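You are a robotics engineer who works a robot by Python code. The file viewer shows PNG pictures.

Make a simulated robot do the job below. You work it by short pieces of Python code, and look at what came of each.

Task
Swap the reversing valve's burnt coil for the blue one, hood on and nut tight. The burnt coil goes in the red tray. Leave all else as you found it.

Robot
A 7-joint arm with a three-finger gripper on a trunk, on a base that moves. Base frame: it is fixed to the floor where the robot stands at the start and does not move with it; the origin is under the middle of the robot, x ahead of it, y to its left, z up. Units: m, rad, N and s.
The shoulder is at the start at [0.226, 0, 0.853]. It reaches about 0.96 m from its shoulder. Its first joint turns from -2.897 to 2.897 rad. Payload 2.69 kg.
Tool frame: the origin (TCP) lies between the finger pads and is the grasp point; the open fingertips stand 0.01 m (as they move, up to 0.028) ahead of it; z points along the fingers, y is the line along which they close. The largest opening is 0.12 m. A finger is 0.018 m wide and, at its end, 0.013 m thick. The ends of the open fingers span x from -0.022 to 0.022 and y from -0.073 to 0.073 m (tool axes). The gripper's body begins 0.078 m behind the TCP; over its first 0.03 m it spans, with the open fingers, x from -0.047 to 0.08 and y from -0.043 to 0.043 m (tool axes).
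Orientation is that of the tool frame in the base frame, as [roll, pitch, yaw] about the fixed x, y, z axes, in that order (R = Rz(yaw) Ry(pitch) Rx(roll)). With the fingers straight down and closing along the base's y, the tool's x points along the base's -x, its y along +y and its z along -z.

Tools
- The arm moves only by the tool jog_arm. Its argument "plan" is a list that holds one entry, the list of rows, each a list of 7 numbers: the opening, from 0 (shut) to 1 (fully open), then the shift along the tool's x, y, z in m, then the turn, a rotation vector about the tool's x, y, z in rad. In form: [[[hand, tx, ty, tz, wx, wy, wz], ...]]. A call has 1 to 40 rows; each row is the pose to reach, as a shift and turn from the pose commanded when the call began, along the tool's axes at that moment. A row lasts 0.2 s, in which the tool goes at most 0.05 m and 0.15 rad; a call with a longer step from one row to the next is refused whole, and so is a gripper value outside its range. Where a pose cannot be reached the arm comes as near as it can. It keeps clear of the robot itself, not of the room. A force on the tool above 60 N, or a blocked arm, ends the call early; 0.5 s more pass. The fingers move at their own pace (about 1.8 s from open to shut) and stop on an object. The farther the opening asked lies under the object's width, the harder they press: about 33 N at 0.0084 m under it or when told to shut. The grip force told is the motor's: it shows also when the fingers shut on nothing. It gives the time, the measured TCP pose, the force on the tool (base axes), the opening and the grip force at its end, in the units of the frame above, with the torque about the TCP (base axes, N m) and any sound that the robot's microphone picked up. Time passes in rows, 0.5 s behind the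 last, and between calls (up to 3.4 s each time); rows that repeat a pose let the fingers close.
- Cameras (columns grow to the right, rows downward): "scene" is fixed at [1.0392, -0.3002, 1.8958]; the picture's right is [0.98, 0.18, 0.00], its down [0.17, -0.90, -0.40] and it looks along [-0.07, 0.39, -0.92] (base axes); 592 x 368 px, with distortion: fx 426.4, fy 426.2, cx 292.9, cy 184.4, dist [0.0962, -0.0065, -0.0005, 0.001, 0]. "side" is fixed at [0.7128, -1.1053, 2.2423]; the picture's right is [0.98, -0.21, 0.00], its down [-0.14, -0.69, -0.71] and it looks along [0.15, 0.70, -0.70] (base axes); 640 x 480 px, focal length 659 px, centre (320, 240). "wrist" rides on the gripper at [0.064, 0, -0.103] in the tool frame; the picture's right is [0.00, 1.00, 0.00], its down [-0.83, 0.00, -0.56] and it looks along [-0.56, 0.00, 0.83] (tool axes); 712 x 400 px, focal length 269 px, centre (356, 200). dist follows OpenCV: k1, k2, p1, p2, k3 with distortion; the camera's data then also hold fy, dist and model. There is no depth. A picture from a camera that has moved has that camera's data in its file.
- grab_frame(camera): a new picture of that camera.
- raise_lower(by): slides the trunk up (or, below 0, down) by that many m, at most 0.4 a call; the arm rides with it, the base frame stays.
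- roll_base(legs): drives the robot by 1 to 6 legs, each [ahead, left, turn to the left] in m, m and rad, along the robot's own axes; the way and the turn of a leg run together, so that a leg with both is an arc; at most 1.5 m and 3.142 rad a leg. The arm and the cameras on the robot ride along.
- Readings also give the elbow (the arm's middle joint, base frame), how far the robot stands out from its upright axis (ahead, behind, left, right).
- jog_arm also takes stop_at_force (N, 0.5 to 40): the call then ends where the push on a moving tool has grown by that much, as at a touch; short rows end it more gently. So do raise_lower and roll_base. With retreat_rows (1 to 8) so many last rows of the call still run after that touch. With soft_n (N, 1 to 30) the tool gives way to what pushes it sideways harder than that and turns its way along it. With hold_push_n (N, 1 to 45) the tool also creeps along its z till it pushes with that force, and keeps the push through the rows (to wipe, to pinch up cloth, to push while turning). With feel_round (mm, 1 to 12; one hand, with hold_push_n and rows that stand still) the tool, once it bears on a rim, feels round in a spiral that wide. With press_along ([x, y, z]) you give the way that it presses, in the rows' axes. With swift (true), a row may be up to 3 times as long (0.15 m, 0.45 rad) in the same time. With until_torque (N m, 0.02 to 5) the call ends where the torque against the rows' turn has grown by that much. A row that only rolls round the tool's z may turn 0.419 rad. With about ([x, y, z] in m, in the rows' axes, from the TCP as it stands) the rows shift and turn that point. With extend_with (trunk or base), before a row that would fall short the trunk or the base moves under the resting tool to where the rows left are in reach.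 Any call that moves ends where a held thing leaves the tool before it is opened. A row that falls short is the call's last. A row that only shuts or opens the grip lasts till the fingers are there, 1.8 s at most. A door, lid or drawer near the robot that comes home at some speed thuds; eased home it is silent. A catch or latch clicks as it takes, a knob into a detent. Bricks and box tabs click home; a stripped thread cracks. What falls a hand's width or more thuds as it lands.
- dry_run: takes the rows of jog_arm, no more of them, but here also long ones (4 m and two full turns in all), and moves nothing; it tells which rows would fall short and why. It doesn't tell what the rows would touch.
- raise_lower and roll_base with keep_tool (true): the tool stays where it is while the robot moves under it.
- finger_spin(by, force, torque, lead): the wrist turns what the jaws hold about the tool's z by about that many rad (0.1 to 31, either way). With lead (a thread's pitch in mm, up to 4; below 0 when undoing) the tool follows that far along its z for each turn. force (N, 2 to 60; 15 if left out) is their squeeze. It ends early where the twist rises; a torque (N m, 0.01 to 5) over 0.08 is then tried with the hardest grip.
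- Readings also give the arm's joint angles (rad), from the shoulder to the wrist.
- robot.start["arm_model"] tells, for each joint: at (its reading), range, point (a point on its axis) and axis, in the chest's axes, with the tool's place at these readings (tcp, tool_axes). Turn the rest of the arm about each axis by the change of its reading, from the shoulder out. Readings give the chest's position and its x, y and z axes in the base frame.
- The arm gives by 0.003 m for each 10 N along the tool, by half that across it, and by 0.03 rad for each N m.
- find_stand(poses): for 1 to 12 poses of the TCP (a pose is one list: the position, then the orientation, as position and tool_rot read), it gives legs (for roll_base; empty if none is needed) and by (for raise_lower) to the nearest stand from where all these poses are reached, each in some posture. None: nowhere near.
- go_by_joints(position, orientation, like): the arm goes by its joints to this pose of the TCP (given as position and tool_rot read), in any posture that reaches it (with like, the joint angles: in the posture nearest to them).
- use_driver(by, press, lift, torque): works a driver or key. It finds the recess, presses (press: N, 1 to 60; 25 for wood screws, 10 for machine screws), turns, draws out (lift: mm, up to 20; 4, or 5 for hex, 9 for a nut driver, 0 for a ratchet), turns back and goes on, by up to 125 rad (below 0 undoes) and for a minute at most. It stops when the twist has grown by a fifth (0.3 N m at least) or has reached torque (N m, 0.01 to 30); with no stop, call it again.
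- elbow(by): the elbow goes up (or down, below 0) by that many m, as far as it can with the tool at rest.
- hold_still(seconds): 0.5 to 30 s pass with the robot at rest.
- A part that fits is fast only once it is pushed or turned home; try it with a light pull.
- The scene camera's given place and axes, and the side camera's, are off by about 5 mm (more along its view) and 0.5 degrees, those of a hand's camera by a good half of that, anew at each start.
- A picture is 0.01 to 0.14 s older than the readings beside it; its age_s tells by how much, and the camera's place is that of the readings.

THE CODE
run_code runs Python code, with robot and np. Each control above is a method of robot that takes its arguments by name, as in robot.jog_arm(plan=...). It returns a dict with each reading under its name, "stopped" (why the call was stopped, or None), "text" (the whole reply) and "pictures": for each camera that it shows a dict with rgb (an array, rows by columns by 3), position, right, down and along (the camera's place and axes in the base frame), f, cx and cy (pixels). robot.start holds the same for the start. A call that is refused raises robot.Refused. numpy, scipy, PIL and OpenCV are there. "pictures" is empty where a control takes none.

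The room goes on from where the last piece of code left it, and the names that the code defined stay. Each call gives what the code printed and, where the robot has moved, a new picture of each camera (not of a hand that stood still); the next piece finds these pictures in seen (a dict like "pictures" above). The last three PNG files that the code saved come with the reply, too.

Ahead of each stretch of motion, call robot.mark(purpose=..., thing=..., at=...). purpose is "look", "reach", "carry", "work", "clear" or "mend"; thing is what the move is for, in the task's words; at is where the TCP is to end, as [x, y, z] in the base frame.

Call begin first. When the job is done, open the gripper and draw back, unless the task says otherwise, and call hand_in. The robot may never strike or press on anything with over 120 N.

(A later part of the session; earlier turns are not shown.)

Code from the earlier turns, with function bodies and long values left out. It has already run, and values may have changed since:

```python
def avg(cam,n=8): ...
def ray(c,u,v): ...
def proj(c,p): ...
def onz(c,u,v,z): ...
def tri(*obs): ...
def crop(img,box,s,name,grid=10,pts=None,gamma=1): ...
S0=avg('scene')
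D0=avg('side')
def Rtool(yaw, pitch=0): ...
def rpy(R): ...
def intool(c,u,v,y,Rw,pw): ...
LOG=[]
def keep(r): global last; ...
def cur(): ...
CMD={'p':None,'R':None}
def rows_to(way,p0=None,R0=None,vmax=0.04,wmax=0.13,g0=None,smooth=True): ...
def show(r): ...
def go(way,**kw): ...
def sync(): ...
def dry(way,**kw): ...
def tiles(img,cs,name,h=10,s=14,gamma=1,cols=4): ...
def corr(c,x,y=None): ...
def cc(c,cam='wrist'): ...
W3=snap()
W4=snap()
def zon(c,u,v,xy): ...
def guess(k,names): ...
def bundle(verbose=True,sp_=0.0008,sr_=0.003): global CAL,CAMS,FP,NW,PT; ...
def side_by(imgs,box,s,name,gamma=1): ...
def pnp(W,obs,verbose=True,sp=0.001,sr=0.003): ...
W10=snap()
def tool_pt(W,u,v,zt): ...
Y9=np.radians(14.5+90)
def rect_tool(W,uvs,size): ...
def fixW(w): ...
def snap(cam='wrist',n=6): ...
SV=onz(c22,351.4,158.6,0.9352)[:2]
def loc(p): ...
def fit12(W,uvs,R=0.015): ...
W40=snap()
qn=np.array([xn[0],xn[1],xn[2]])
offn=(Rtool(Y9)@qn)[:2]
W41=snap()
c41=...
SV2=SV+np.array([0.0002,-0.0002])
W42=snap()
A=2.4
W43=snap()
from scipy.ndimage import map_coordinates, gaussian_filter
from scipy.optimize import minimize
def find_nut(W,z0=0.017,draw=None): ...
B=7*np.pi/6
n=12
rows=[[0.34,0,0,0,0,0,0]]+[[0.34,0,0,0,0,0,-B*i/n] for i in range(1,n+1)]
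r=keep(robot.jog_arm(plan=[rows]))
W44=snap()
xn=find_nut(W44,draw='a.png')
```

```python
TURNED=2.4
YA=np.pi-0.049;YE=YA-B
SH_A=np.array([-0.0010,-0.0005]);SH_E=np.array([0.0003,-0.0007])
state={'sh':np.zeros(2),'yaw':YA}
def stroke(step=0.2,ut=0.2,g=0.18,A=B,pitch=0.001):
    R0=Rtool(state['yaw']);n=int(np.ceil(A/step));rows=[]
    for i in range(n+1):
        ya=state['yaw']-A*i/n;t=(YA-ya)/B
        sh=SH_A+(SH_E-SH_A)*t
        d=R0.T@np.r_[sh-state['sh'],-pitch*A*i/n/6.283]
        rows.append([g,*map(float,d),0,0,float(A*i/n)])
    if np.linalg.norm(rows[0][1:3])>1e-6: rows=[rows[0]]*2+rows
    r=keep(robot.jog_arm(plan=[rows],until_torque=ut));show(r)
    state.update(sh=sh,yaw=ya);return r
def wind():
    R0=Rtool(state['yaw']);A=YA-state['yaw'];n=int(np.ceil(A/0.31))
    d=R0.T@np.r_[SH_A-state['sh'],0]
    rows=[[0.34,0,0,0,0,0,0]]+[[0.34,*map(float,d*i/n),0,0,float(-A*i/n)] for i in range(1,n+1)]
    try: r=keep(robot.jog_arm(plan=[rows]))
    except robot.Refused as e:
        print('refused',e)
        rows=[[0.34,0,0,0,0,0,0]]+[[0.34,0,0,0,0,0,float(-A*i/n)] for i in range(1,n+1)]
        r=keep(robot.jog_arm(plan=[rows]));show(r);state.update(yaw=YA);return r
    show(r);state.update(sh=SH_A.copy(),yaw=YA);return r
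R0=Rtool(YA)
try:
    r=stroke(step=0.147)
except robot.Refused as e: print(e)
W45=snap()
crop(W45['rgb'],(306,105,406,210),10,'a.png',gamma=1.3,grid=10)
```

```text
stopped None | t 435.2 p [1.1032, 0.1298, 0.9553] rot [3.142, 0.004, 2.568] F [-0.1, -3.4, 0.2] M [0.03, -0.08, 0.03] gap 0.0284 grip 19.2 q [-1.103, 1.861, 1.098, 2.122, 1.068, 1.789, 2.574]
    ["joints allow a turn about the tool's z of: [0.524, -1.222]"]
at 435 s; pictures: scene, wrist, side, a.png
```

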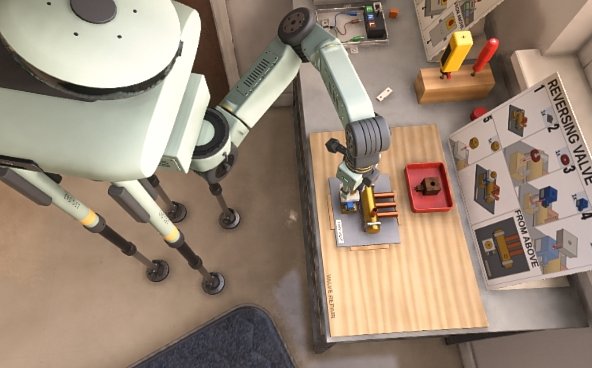

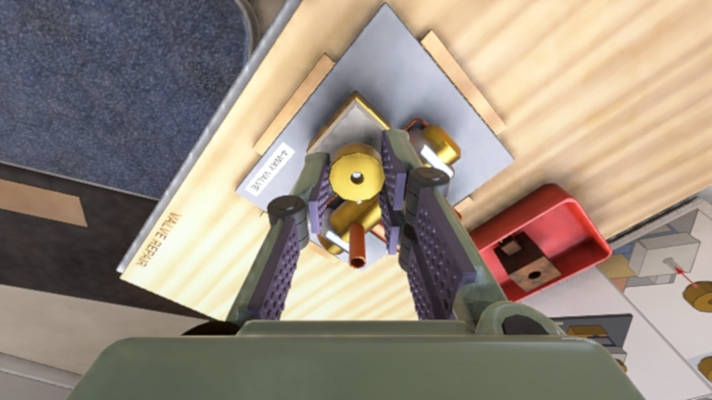

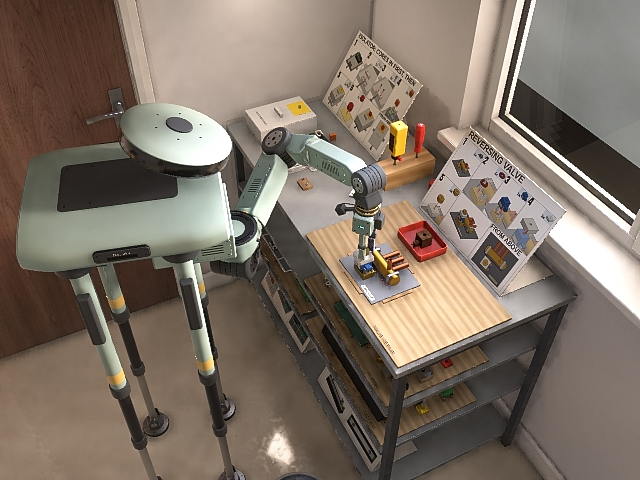

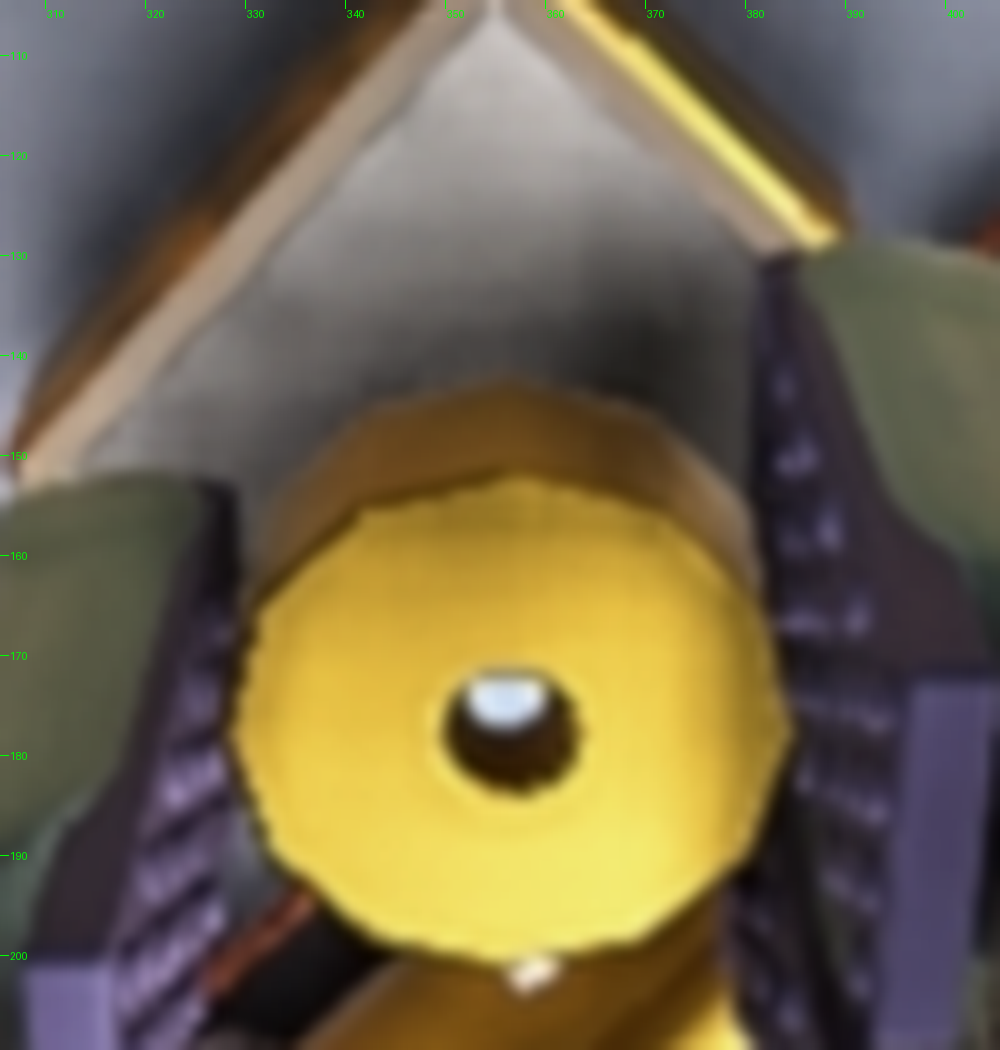

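```python
TURNED+=B
SH_E=np.array([0.0003,-0.0012]);SH_A=np.array([-0.0008,-0.0005])
shots=[W43['rgb'],W45['rgb']]
for k in range(3):
    r=wind()
    if r['stopped']:break
    r=stroke(step=0.147)
    w=snap();shots.append(w['rgb'])
    if r['stopped']:break
    TURNED+=B
print(TURNED/6.283)
side_by(shots,(344,166,368,190),12,'a.png')
```

```text
stopped None | t 438.8 p [1.102, 0.1296, 0.9553] rot [-3.136, -0.003, -0.049] F [0.5, -0.3, 0.5] M [0.02, -0.03, 0.0] gap 0.0405 grip 0.0 q [-1.148, 1.95, 1.138, 2.121, 1.023, 1.71, -1.042]
    ["joints allow a turn about the tool's z of: [4.189, -0.698]"]
stopped None | t 444.8 p [1.1015, 0.1302, 0.9551] rot [3.14, -0.005, 2.563] F [-4.3, 0.4, -1.0] M [-0.03, -0.03, 0.06] gap 0.0282 grip 21.6 q [-1.087, 1.838, 1.093, 2.119, 1.079, 1.819, 2.567]
    ["joints allow a turn about the tool's z of: [0.524, -1.222]"]
stopped None | t 448.5 p [1.1016, 0.1301, 0.9559] rot [-3.138, 0.0, -0.049] F [0.2, 0.9, 0.6] M [-0.03, 0.01, 0.03] gap 0.0405 grip 0.0 q [-1.164, 1.981, 1.148, 2.122, 1.004, 1.682, -1.026]
    ["joints allow a turn about the tool's z of: [4.189, -0.524]"]
stopped None | t 454.5 p [1.1028, 0.1286, 0.9559] rot [3.14, 0.004, 2.564] F [0.8, 0.2, 1.5] M [0.04, -0.01, 0.06] gap 0.0281 grip 19.3 q [-1.103, 1.864, 1.107, 2.122, 1.07, 1.784, 2.58]
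    ["joints allow a turn about the tool's z of: [0.524, -1.222]"]
stopped None | t 458.0 p [1.1011, 0.1306, 0.9548] rot [-3.138, -0.003, -0.05] F [-0.4, 0.2, -0.5] M [-0.01, 0.05, -0.01] gap 0.041 grip 0.0 q [-1.154, 1.955, 1.143, 2.124, 1.019, 1.702, -1.037]
    ["joints allow a turn about the tool's z of: [4.189, -0.698]"]
stopped None | t 464.3 p [1.1031, 0.1284, 0.954] rot [-3.141, 0.001, 2.565] F [0.0, -0.5, 3.0] M [0.05, -0.02, 0.05] gap 0.0284 grip 19.0 q [-1.087, 1.834, 1.094, 2.122, 1.084, 1.813, 2.562]
    ["joints allow a turn about the tool's z of: [0.524, -1.222]"]
2.7153852803998673
at 464 s; pictures: scene, wrist, side, a.png
```

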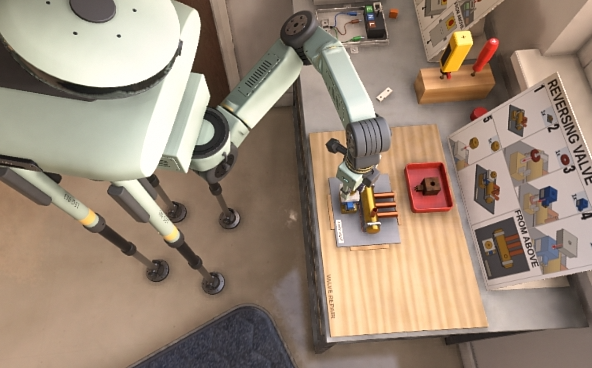

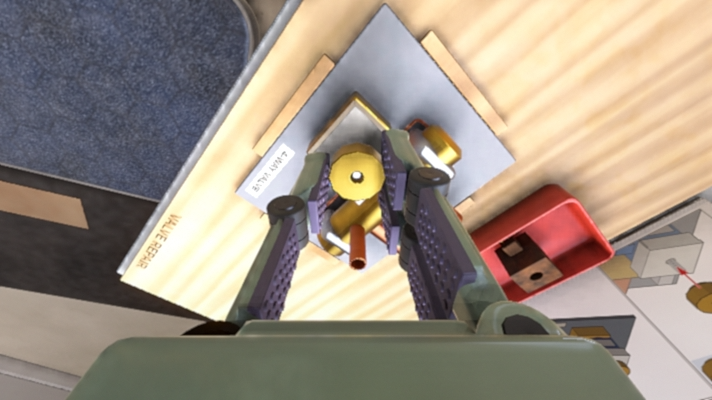

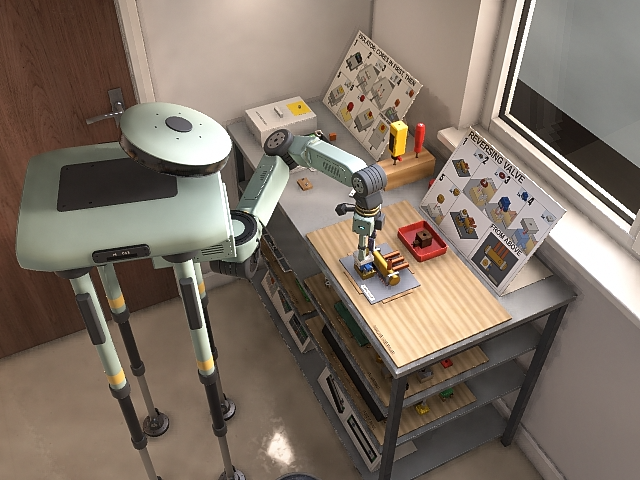

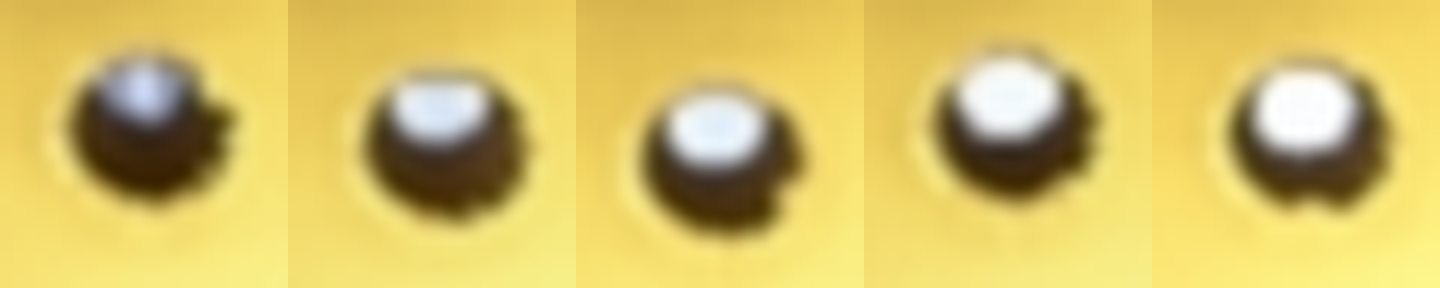

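```python
for k in range(3):
    r=wind()
    if r['stopped']:break
    r=stroke(step=0.147 if k==0 else 0.1,ut=0.15)
    w=snap();shots.append(w['rgb'])
    if r['stopped']:break
    TURNED+=B
print(TURNED/6.283)
side_by([W3['rgb'],W4['rgb']]+shots[-3:],(344,166,368,190),12,'a.png')
```

```text
stopped None | t 467.6 p [1.1009, 0.1299, 0.9533] rot [3.141, 0.001, -0.051] F [-0.2, -0.3, -0.4] M [0.01, -0.02, -0.01] gap 0.0408 grip 0.0 q [-1.169, 1.988, 1.159, 2.124, 0.998, 1.672, -1.019]
    ["joints allow a turn about the tool's z of: [4.189, -0.524]"]
stopped None | t 474.0 p [1.1029, 0.1302, 0.953] rot [-3.138, 0.001, 2.568] F [-1.1, -0.8, -4.3] M [-0.02, -0.04, -0.02] gap 0.0282 grip 17.7 q [-1.077, 1.806, 1.084, 2.126, 1.098, 1.836, 2.55]
    ["joints allow a turn about the tool's z of: [0.524, -1.396]"]
stopped None | t 478.3 p [1.1023, 0.1301, 0.9543] rot [-3.141, 0.0, -0.051] F [-0.1, 0.0, -0.9] M [-0.01, -0.02, 0.0] gap 0.041 grip 0.0 q [-1.155, 1.962, 1.15, 2.122, 1.016, 1.695, -1.03]
    ["joints allow a turn about the tool's z of: [4.189, -0.698]"]
stopped stopped in row 38: the torque grew by the amount asked; the commanded pose is now the measured one | t 487.2 p [1.1027, 0.1293, 0.9528] rot [3.14, 0.0, 2.574] F [-0.6, -0.9, 0.5] M [-0.01, -0.03, -0.11] gap 0.0284 grip 18.6 q [-1.096, 1.85, 1.1, 2.124, 1.075, 1.799, 2.562]
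    ["joints allow a turn about the tool's z of: [0.524, -1.222]", 'stopped in row 38: the torque grew by the amount asked; the commanded pose is now the measured one']
3.2987358182302176
at 487 s; pictures: scene, wrist, side, a.png
```

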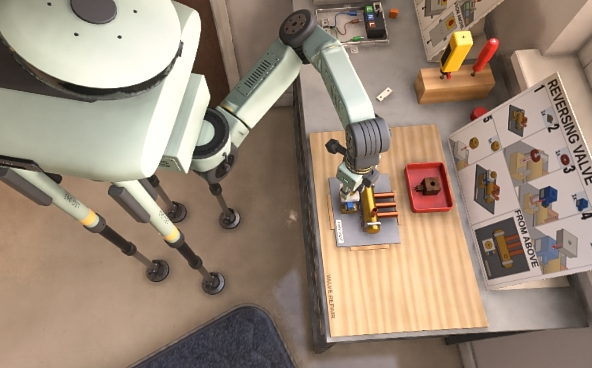

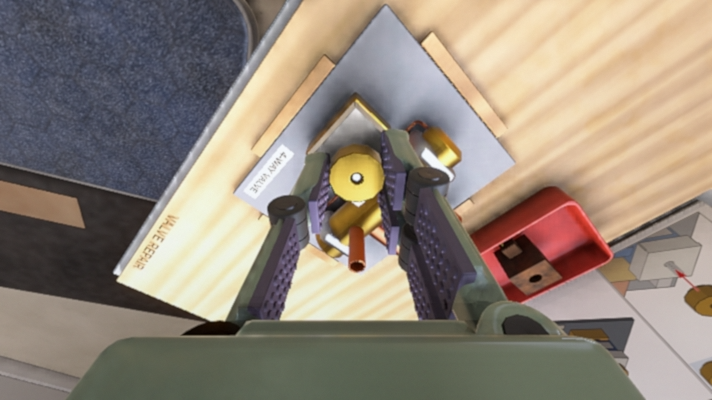

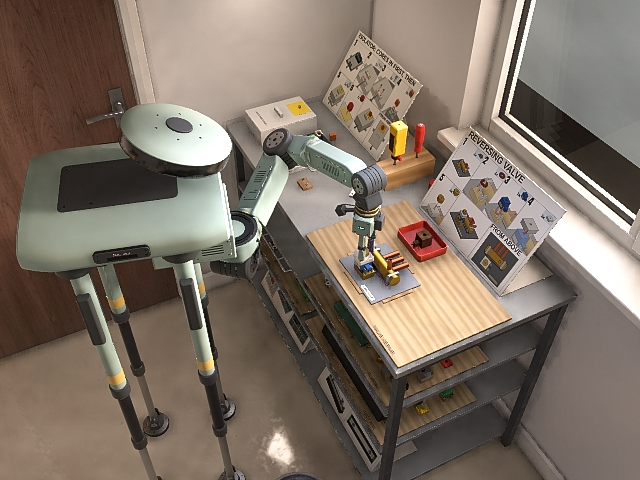

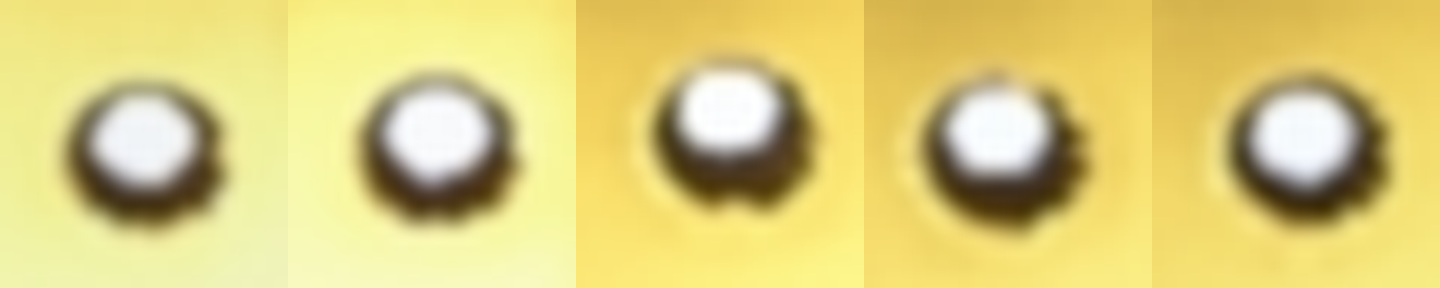

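```python
Wa=snap()
rows=[[0.12,0,0,0,0,0,0]]+[[0.12,0,0,0,0,0,0.01*i] for i in range(1,26)]
r=keep(robot.jog_arm(plan=[rows],until_torque=0.3)); show(r)
Wb=snap()
side_by([Wa['rgb'],Wb['rgb']],(306,95,406,210),7,'a.png',gamma=1.2)
```

```text
stopped stopped in row 20: the torque grew by the amount asked; the commanded pose is now the measured one | t 494.3 p [1.1025, 0.1294, 0.9528] rot [3.141, -0.001, 2.414] F [0.3, -0.5, -0.3] M [0.03, 0.02, -0.13] gap 0.0283 grip 31.9 q [-1.079, 1.819, 1.084, 2.124, 1.093, 1.831, 2.704]
    ["joints allow a turn about the tool's z of: [0.349, -1.396]", 'stopped in row 20: the torque grew by the amount asked; the commanded pose is now the measured one']
at 494 s; pictures: scene, wrist, side, a.png
```

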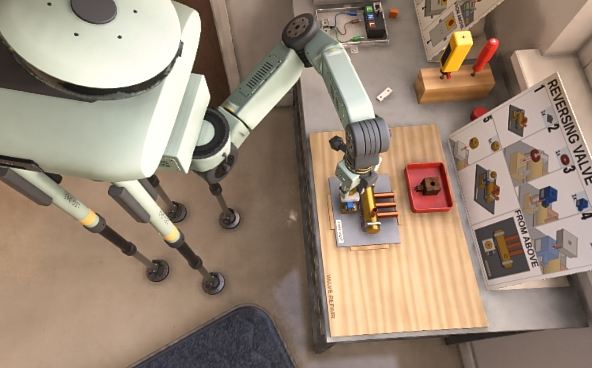

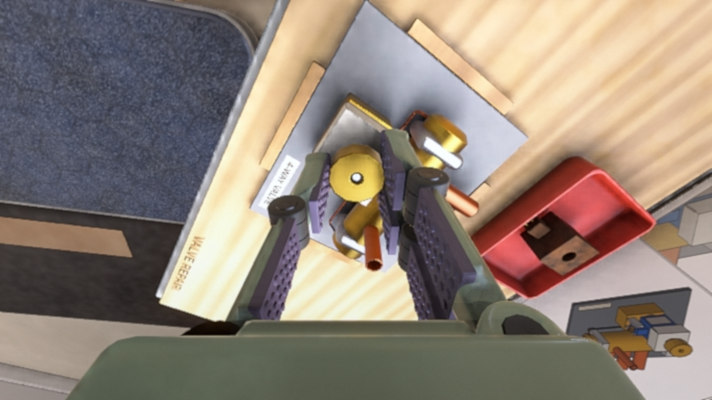

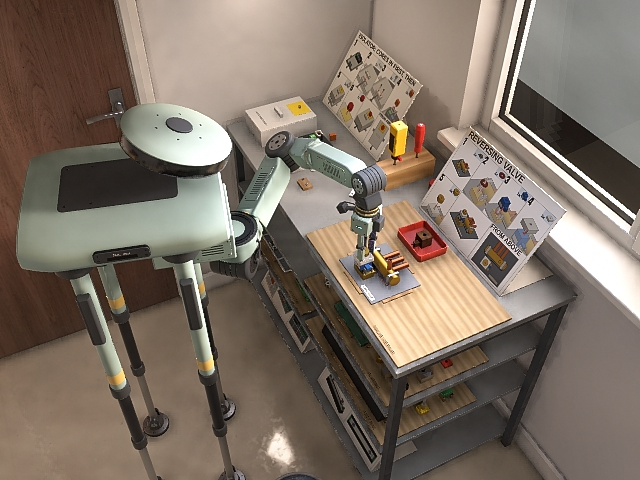

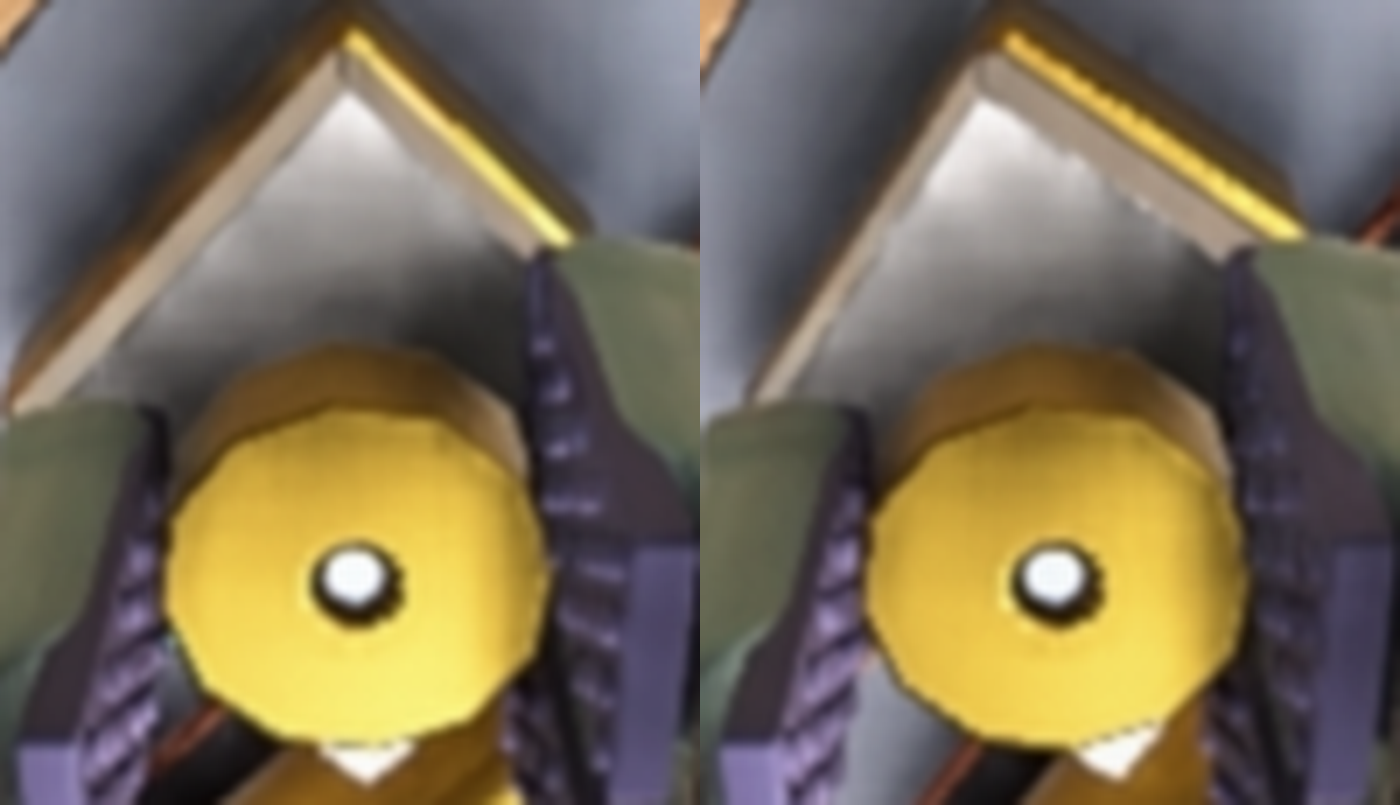

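```python
rows=[[0.12,0,0,0,0,0,0.01*i] for i in range(1,6)]+[[0.12,0,0,0,0,0,0.05]]*3
r=keep(robot.jog_arm(plan=[rows])); show(r); print(r['text'])
```

```text
stopped None | t 495.9 p [1.1025, 0.1294, 0.9528] rot [3.14, 0.002, 2.381] F [-0.5, 0.8, -1.2] M [-0.03, -0.03, 0.25] gap 0.0283 grip 32.1 q [-1.077, 1.812, 1.08, 2.126, 1.094, 1.838, 2.733]
    ['mean force: [-0.1, -0.2, -0.1]', "joints allow a turn about the tool's z of: [0.349, -1.396]"]
time: 495.9
position: [1.1025, 0.1294, 0.9528]
tool_rot: [3.14, 0.002, 2.381]
force: [-0.5, 0.8, -1.2]
mean force: [-0.1, -0.2, -0.1]
moment: [-0.03, -0.03, 0.25]
finger_gap: 0.0283
grasp_force: 32.1
joint angles: [-1.077, 1.812, 1.08, 2.126, 1.094, 1.838, 2.733]
elbow: [0.9402, 0.4311, 1.0773]
joints allow a turn about the tool's z of: [0.349, -1.396]
trunk travel left (down, up): [-0.552, 0.061]
robot x, y, heading: [0.5252, 0.1421, 0.007]
stands out: [0.627, 0.306, 0.354, 0.306]
chest position: [0.6487, 0.1418, 0.9757]
chest axes: [[1.0, 0.0046, 0.0], [-0.0046, 1.0, 0.0], [0.0, 0.0, 1.0]]
at 496 s; pictures: scene, wrist, side
```

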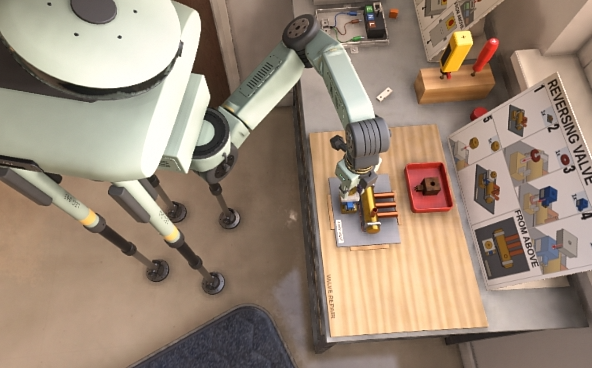

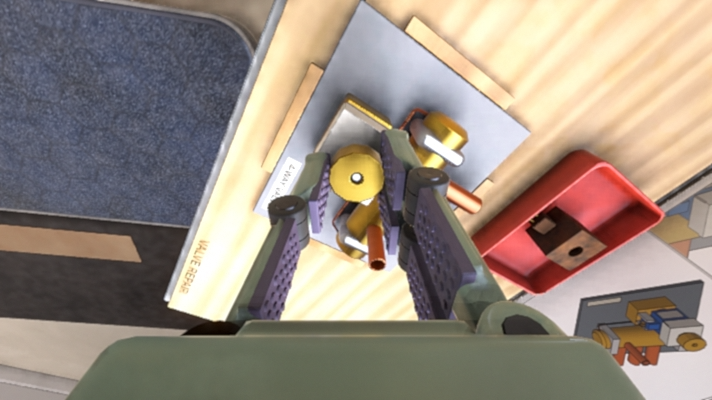

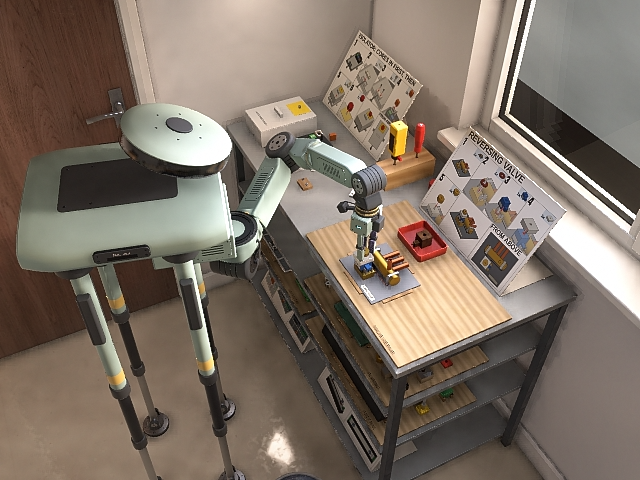

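```python
rows=[[0.12,0,0,0,0,0,0.01*i] for i in range(1,6)]+[[0.12,0,0,0,0,0,0.05]]*2
r=keep(robot.jog_arm(plan=[rows])); show(r)
Wc=snap()
side_by([Wb['rgb'],Wc['rgb']],(306,95,406,210),7,'a.png',gamma=1.2)
```

```text
stopped None | t 497.4 p [1.1025, 0.1294, 0.9528] rot [3.141, 0.002, 2.332] F [0.0, 0.2, 0.2] M [0.02, 0.04, 0.36] gap 0.0283 grip 31.9 q [-1.072, 1.803, 1.075, 2.126, 1.1, 1.847, 2.775]
    ['mean force: [-0.38, 0.22, -0.17]', "joints allow a turn about the tool's z of: [0.175, -1.571]"]
at 497 s; pictures: scene, wrist, side, a.png
```

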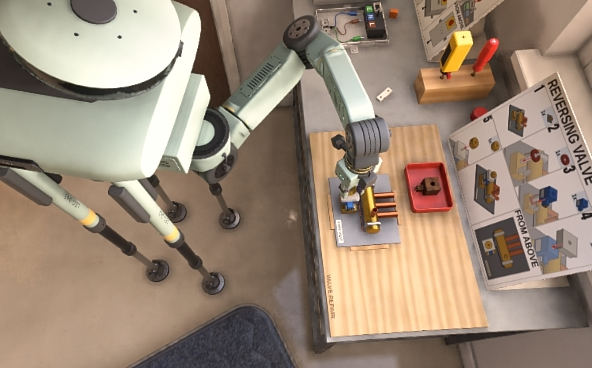

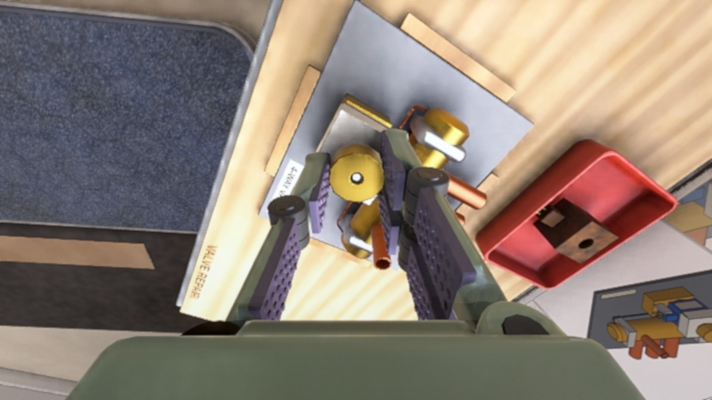

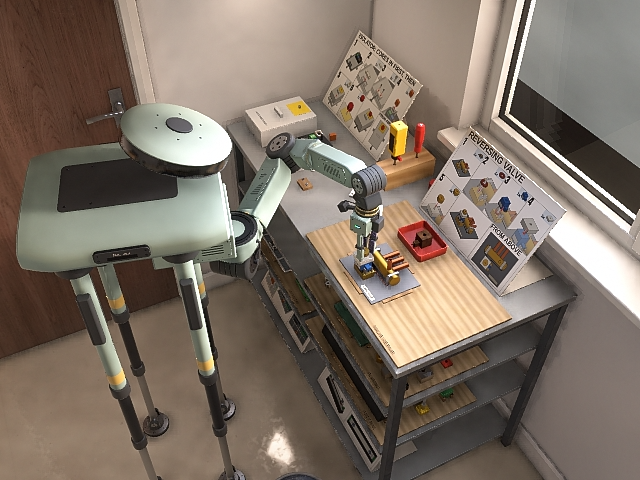

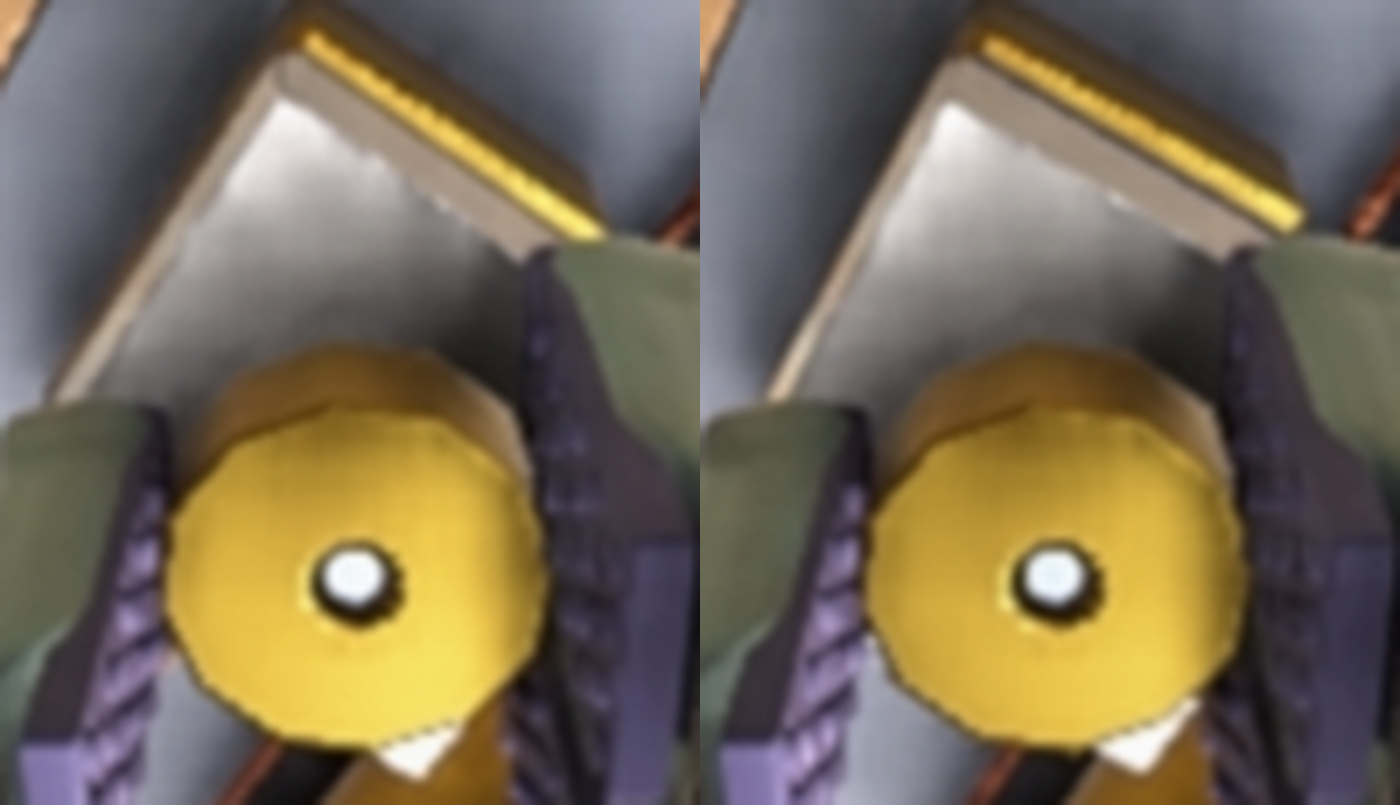

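```python
CMD.update(p=Wc['p'],R=Wc['R'],g=0.12);p=CMD['p'].copy();R=CMD['R']
robot.mark(purpose='clear',thing='nut',at=[1.04,0.125,1.07])
r=go([(p,R,0.42),(p+[0,0,0.035],R,0.42,0.018),(p+[-0.015,0,0.075],Rtool(-0.55),1.0,0.03),([1.04,0.125,1.07],Rtool(0.0),1.0,0.03)])
Wf=snap();Sf=avg('scene');Df=avg('side')
side_by([S0['rgb'],Sf['rgb']],(300,110,480,290),4,'a.png')
side_by([D0['rgb'],Df['rgb']],(335,210,470,310),5,'b.png')
crop(Wf['rgb'],(260,80,500,320),5,'c.png',gamma=1.3,grid=0)
```

```text
stopped None | t 500.3 p [1.0419, 0.1269, 1.0697] rot [3.14, -0.001, 3.129] F [0.2, -1.1, -0.1] M [-0.02, 0.01, 0.0] gap 0.1192 grip 0.0 q [-1.222, 2.08, 0.846, 2.023, 0.757, 1.883, 2.026]
    ["joints allow a turn about the tool's z of: [1.047, 0.0]"]
at 500 s; pictures: scene, wrist, side, a.png, b.png, c.png
```

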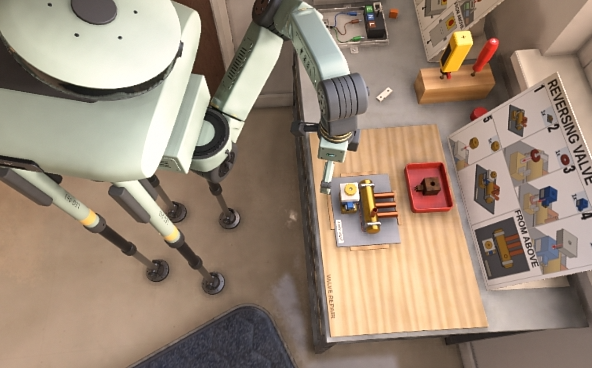

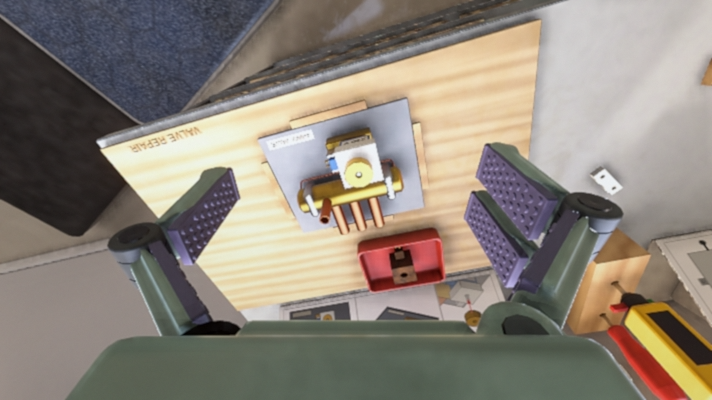

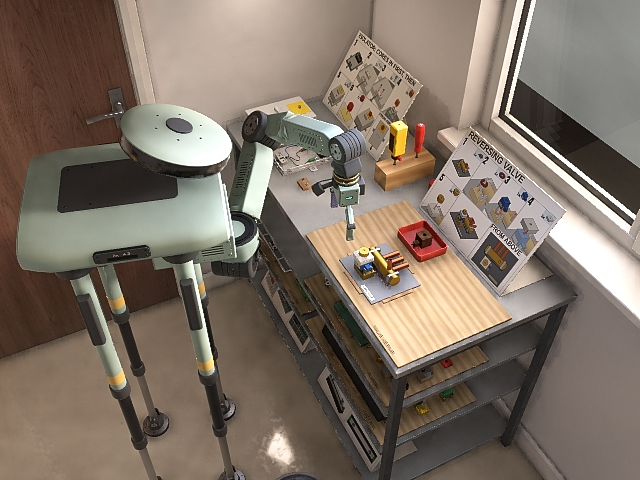

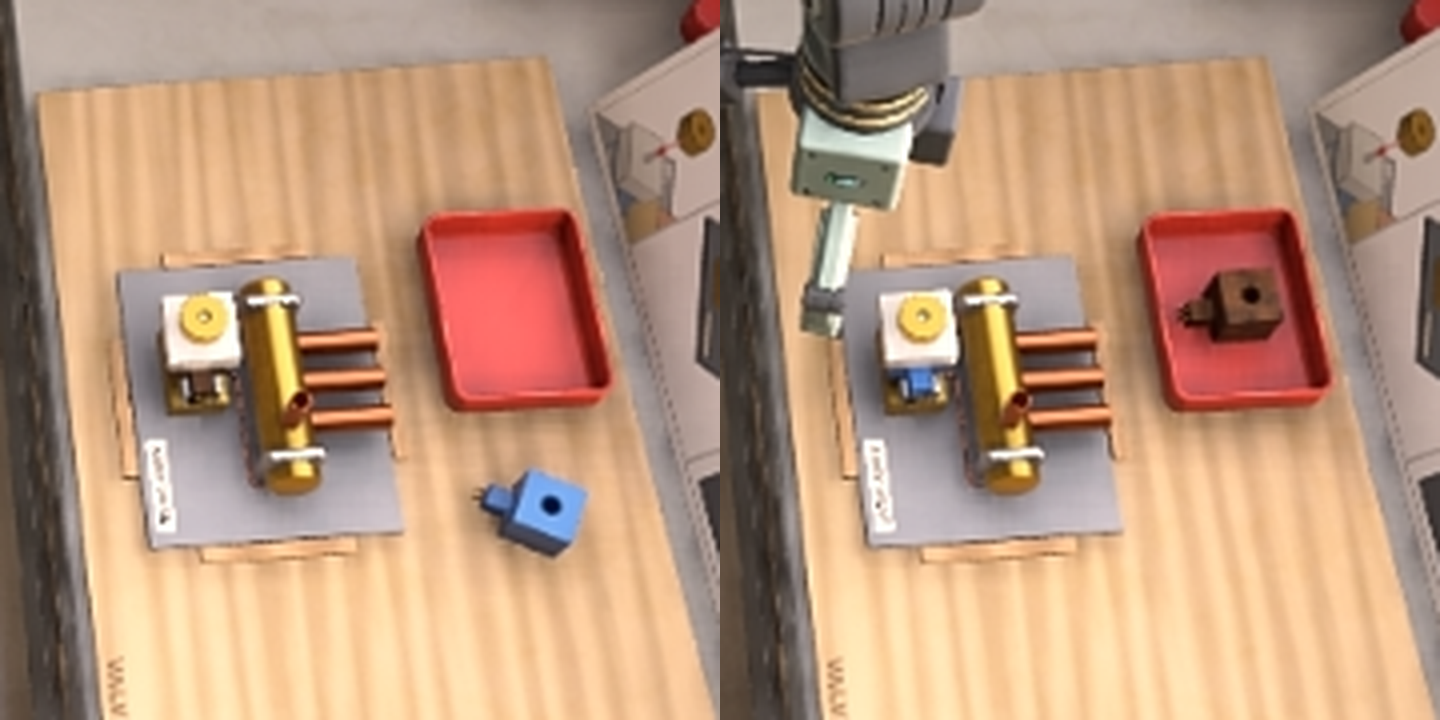

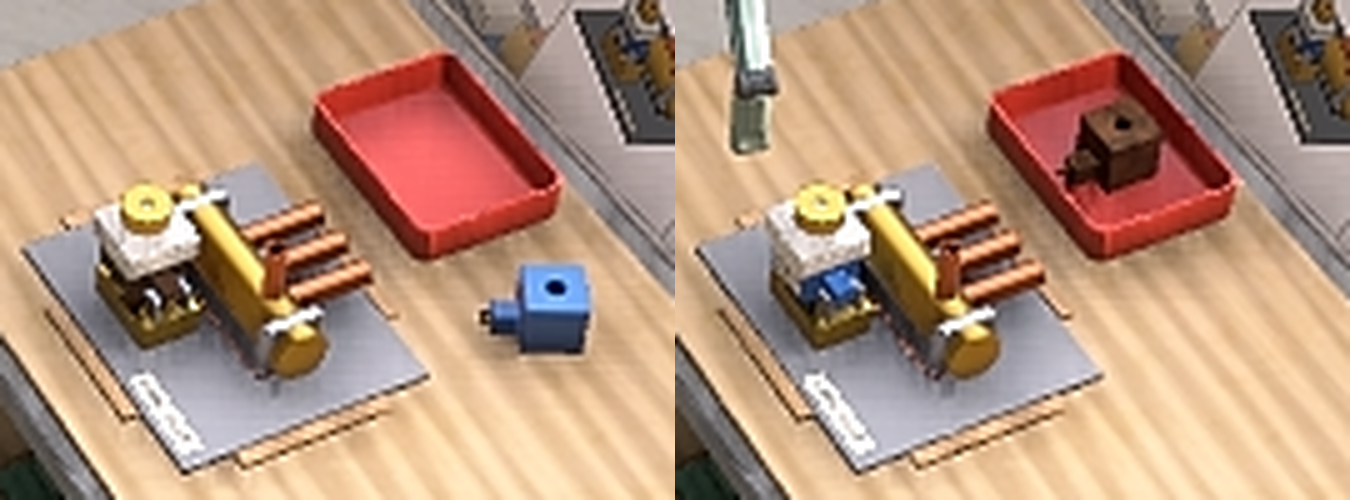

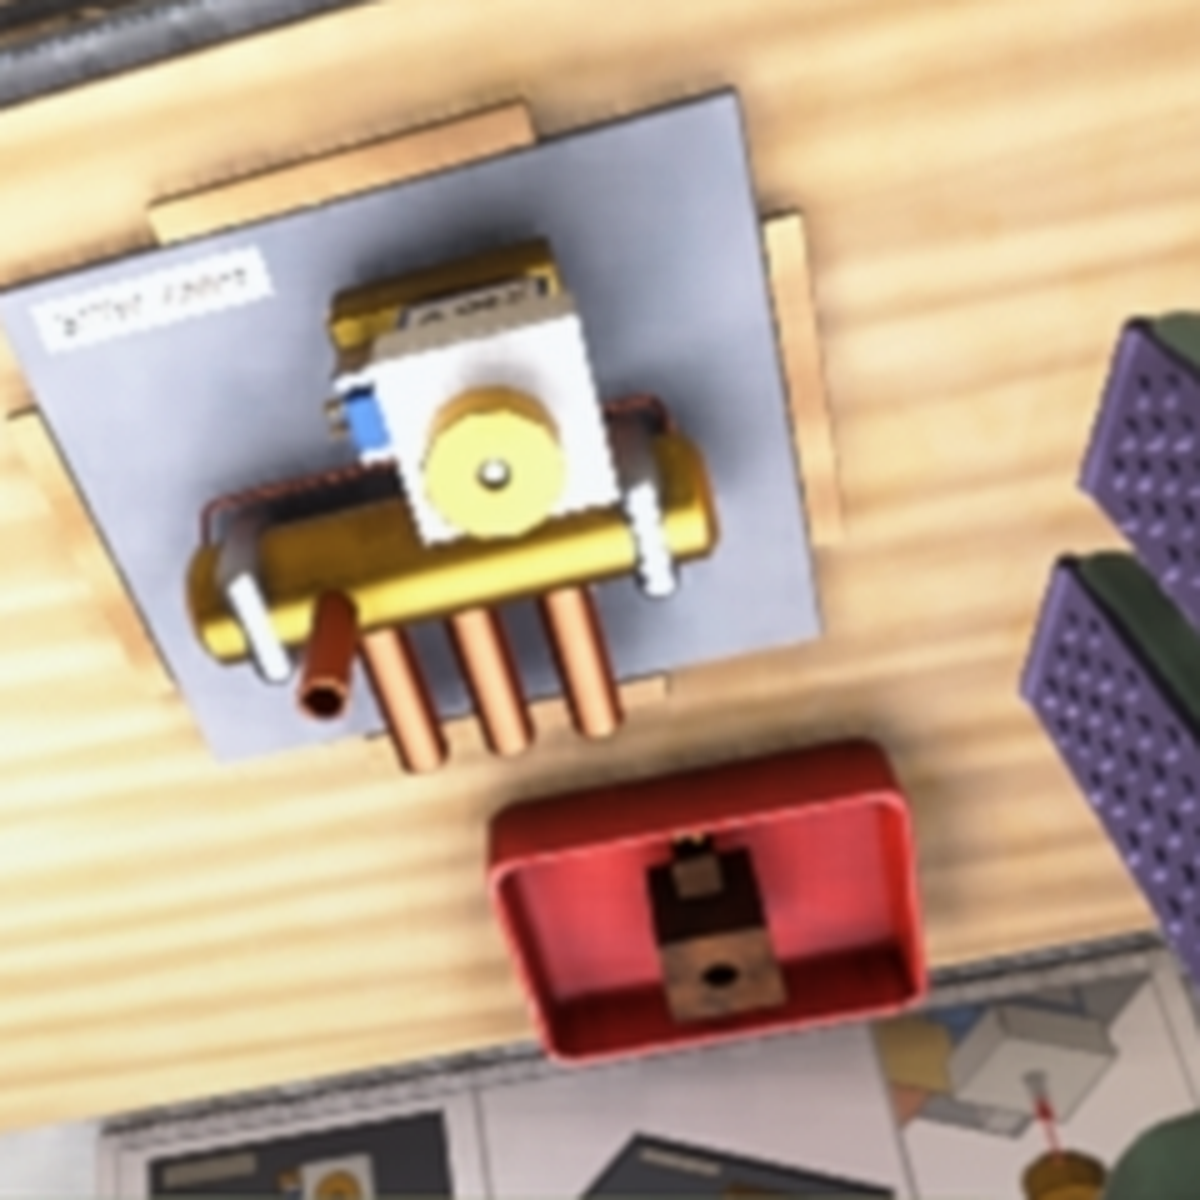

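```python
side_by([S0['rgb'],Sf['rgb']],(290,0,592,368),2,'a.png')
side_by([D0['rgb'],Df['rgb']],(215,20,600,480),2,'b.png')
print([l['text'] for l in LOG if 'sound' in l.get('text','').lower() or 'crack' in l.get('text','').lower() or 'thud' in l.get('text','').lower()])
```

```text
[]
at 500 s; pictures: a.png, b.png
```

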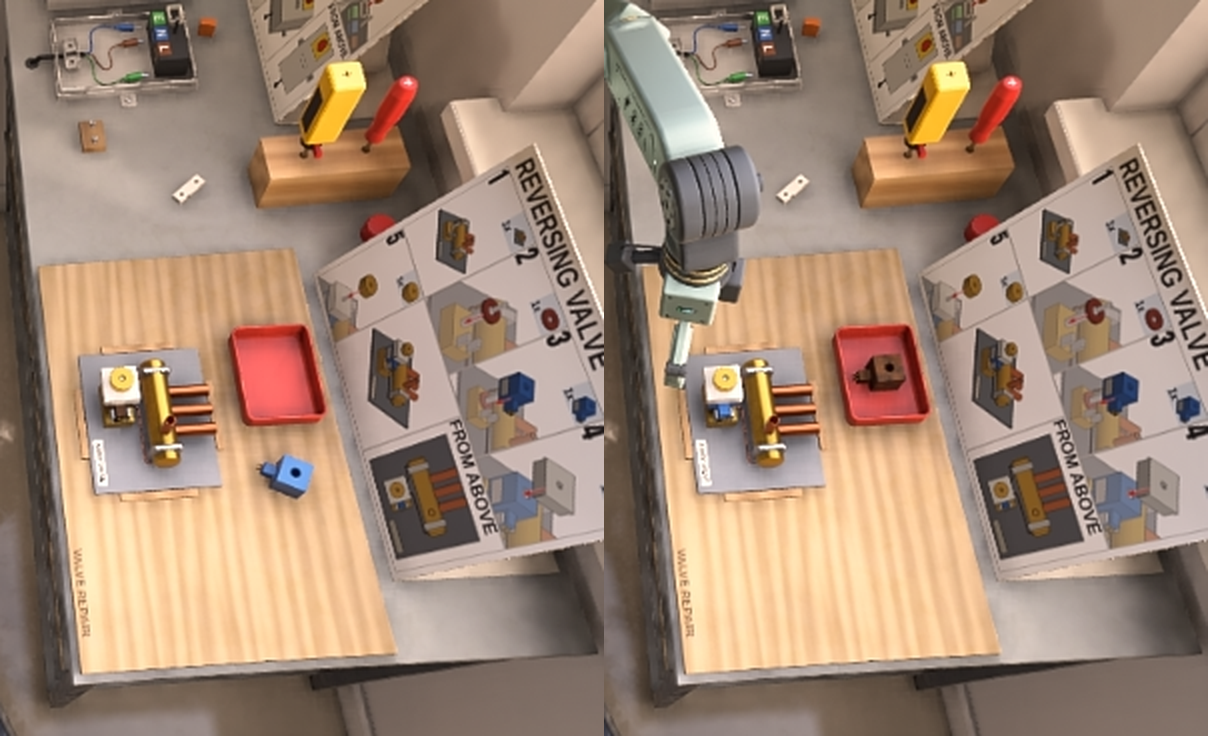

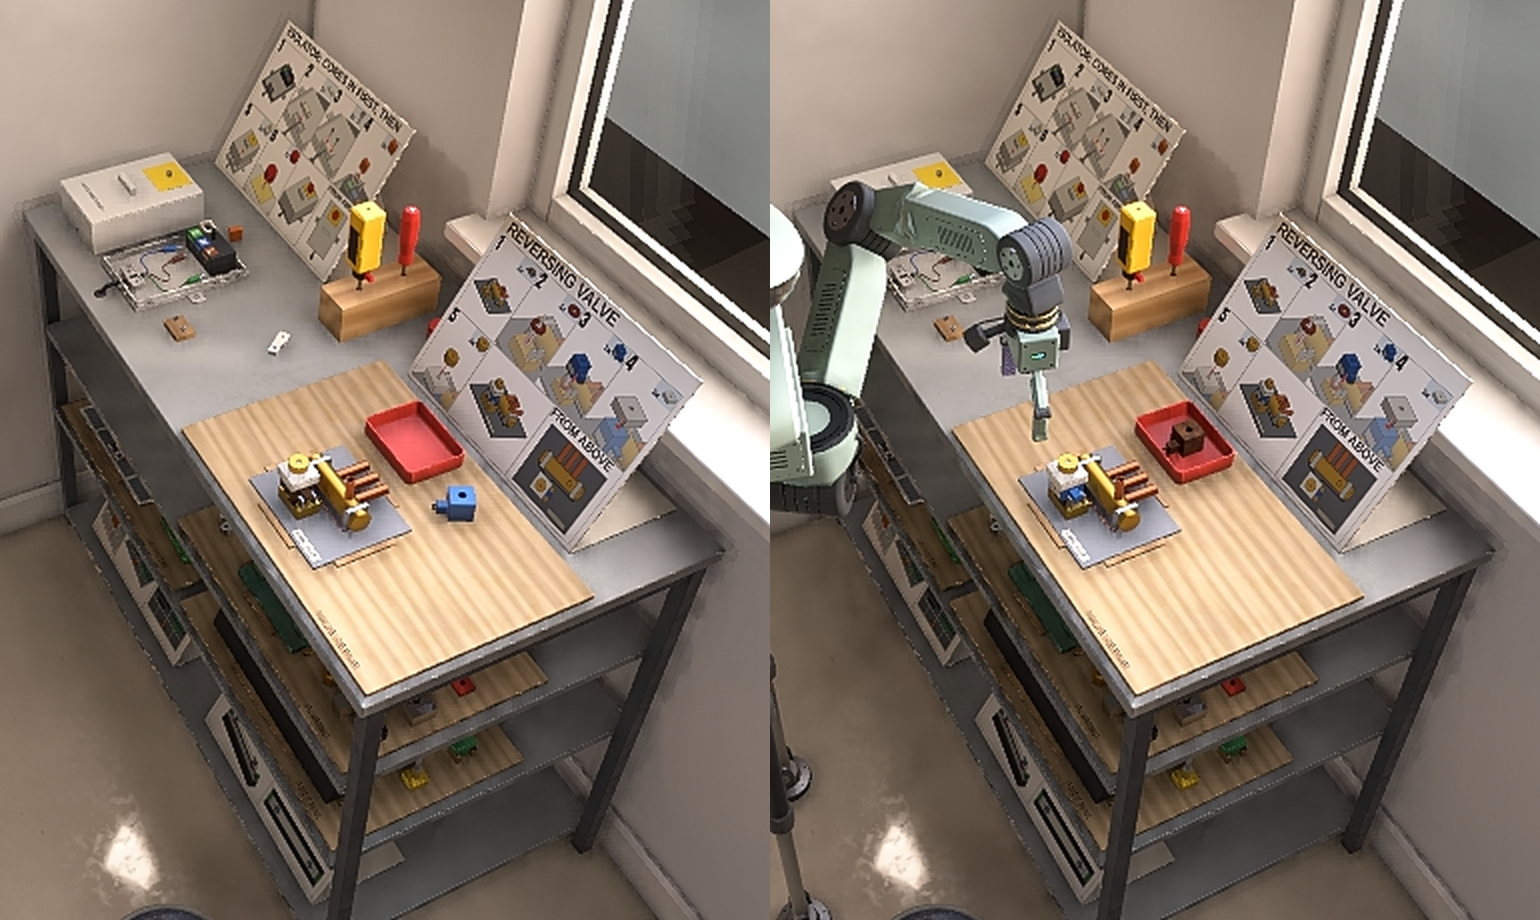

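Request:
hand_in()

```text
Handed in.
```

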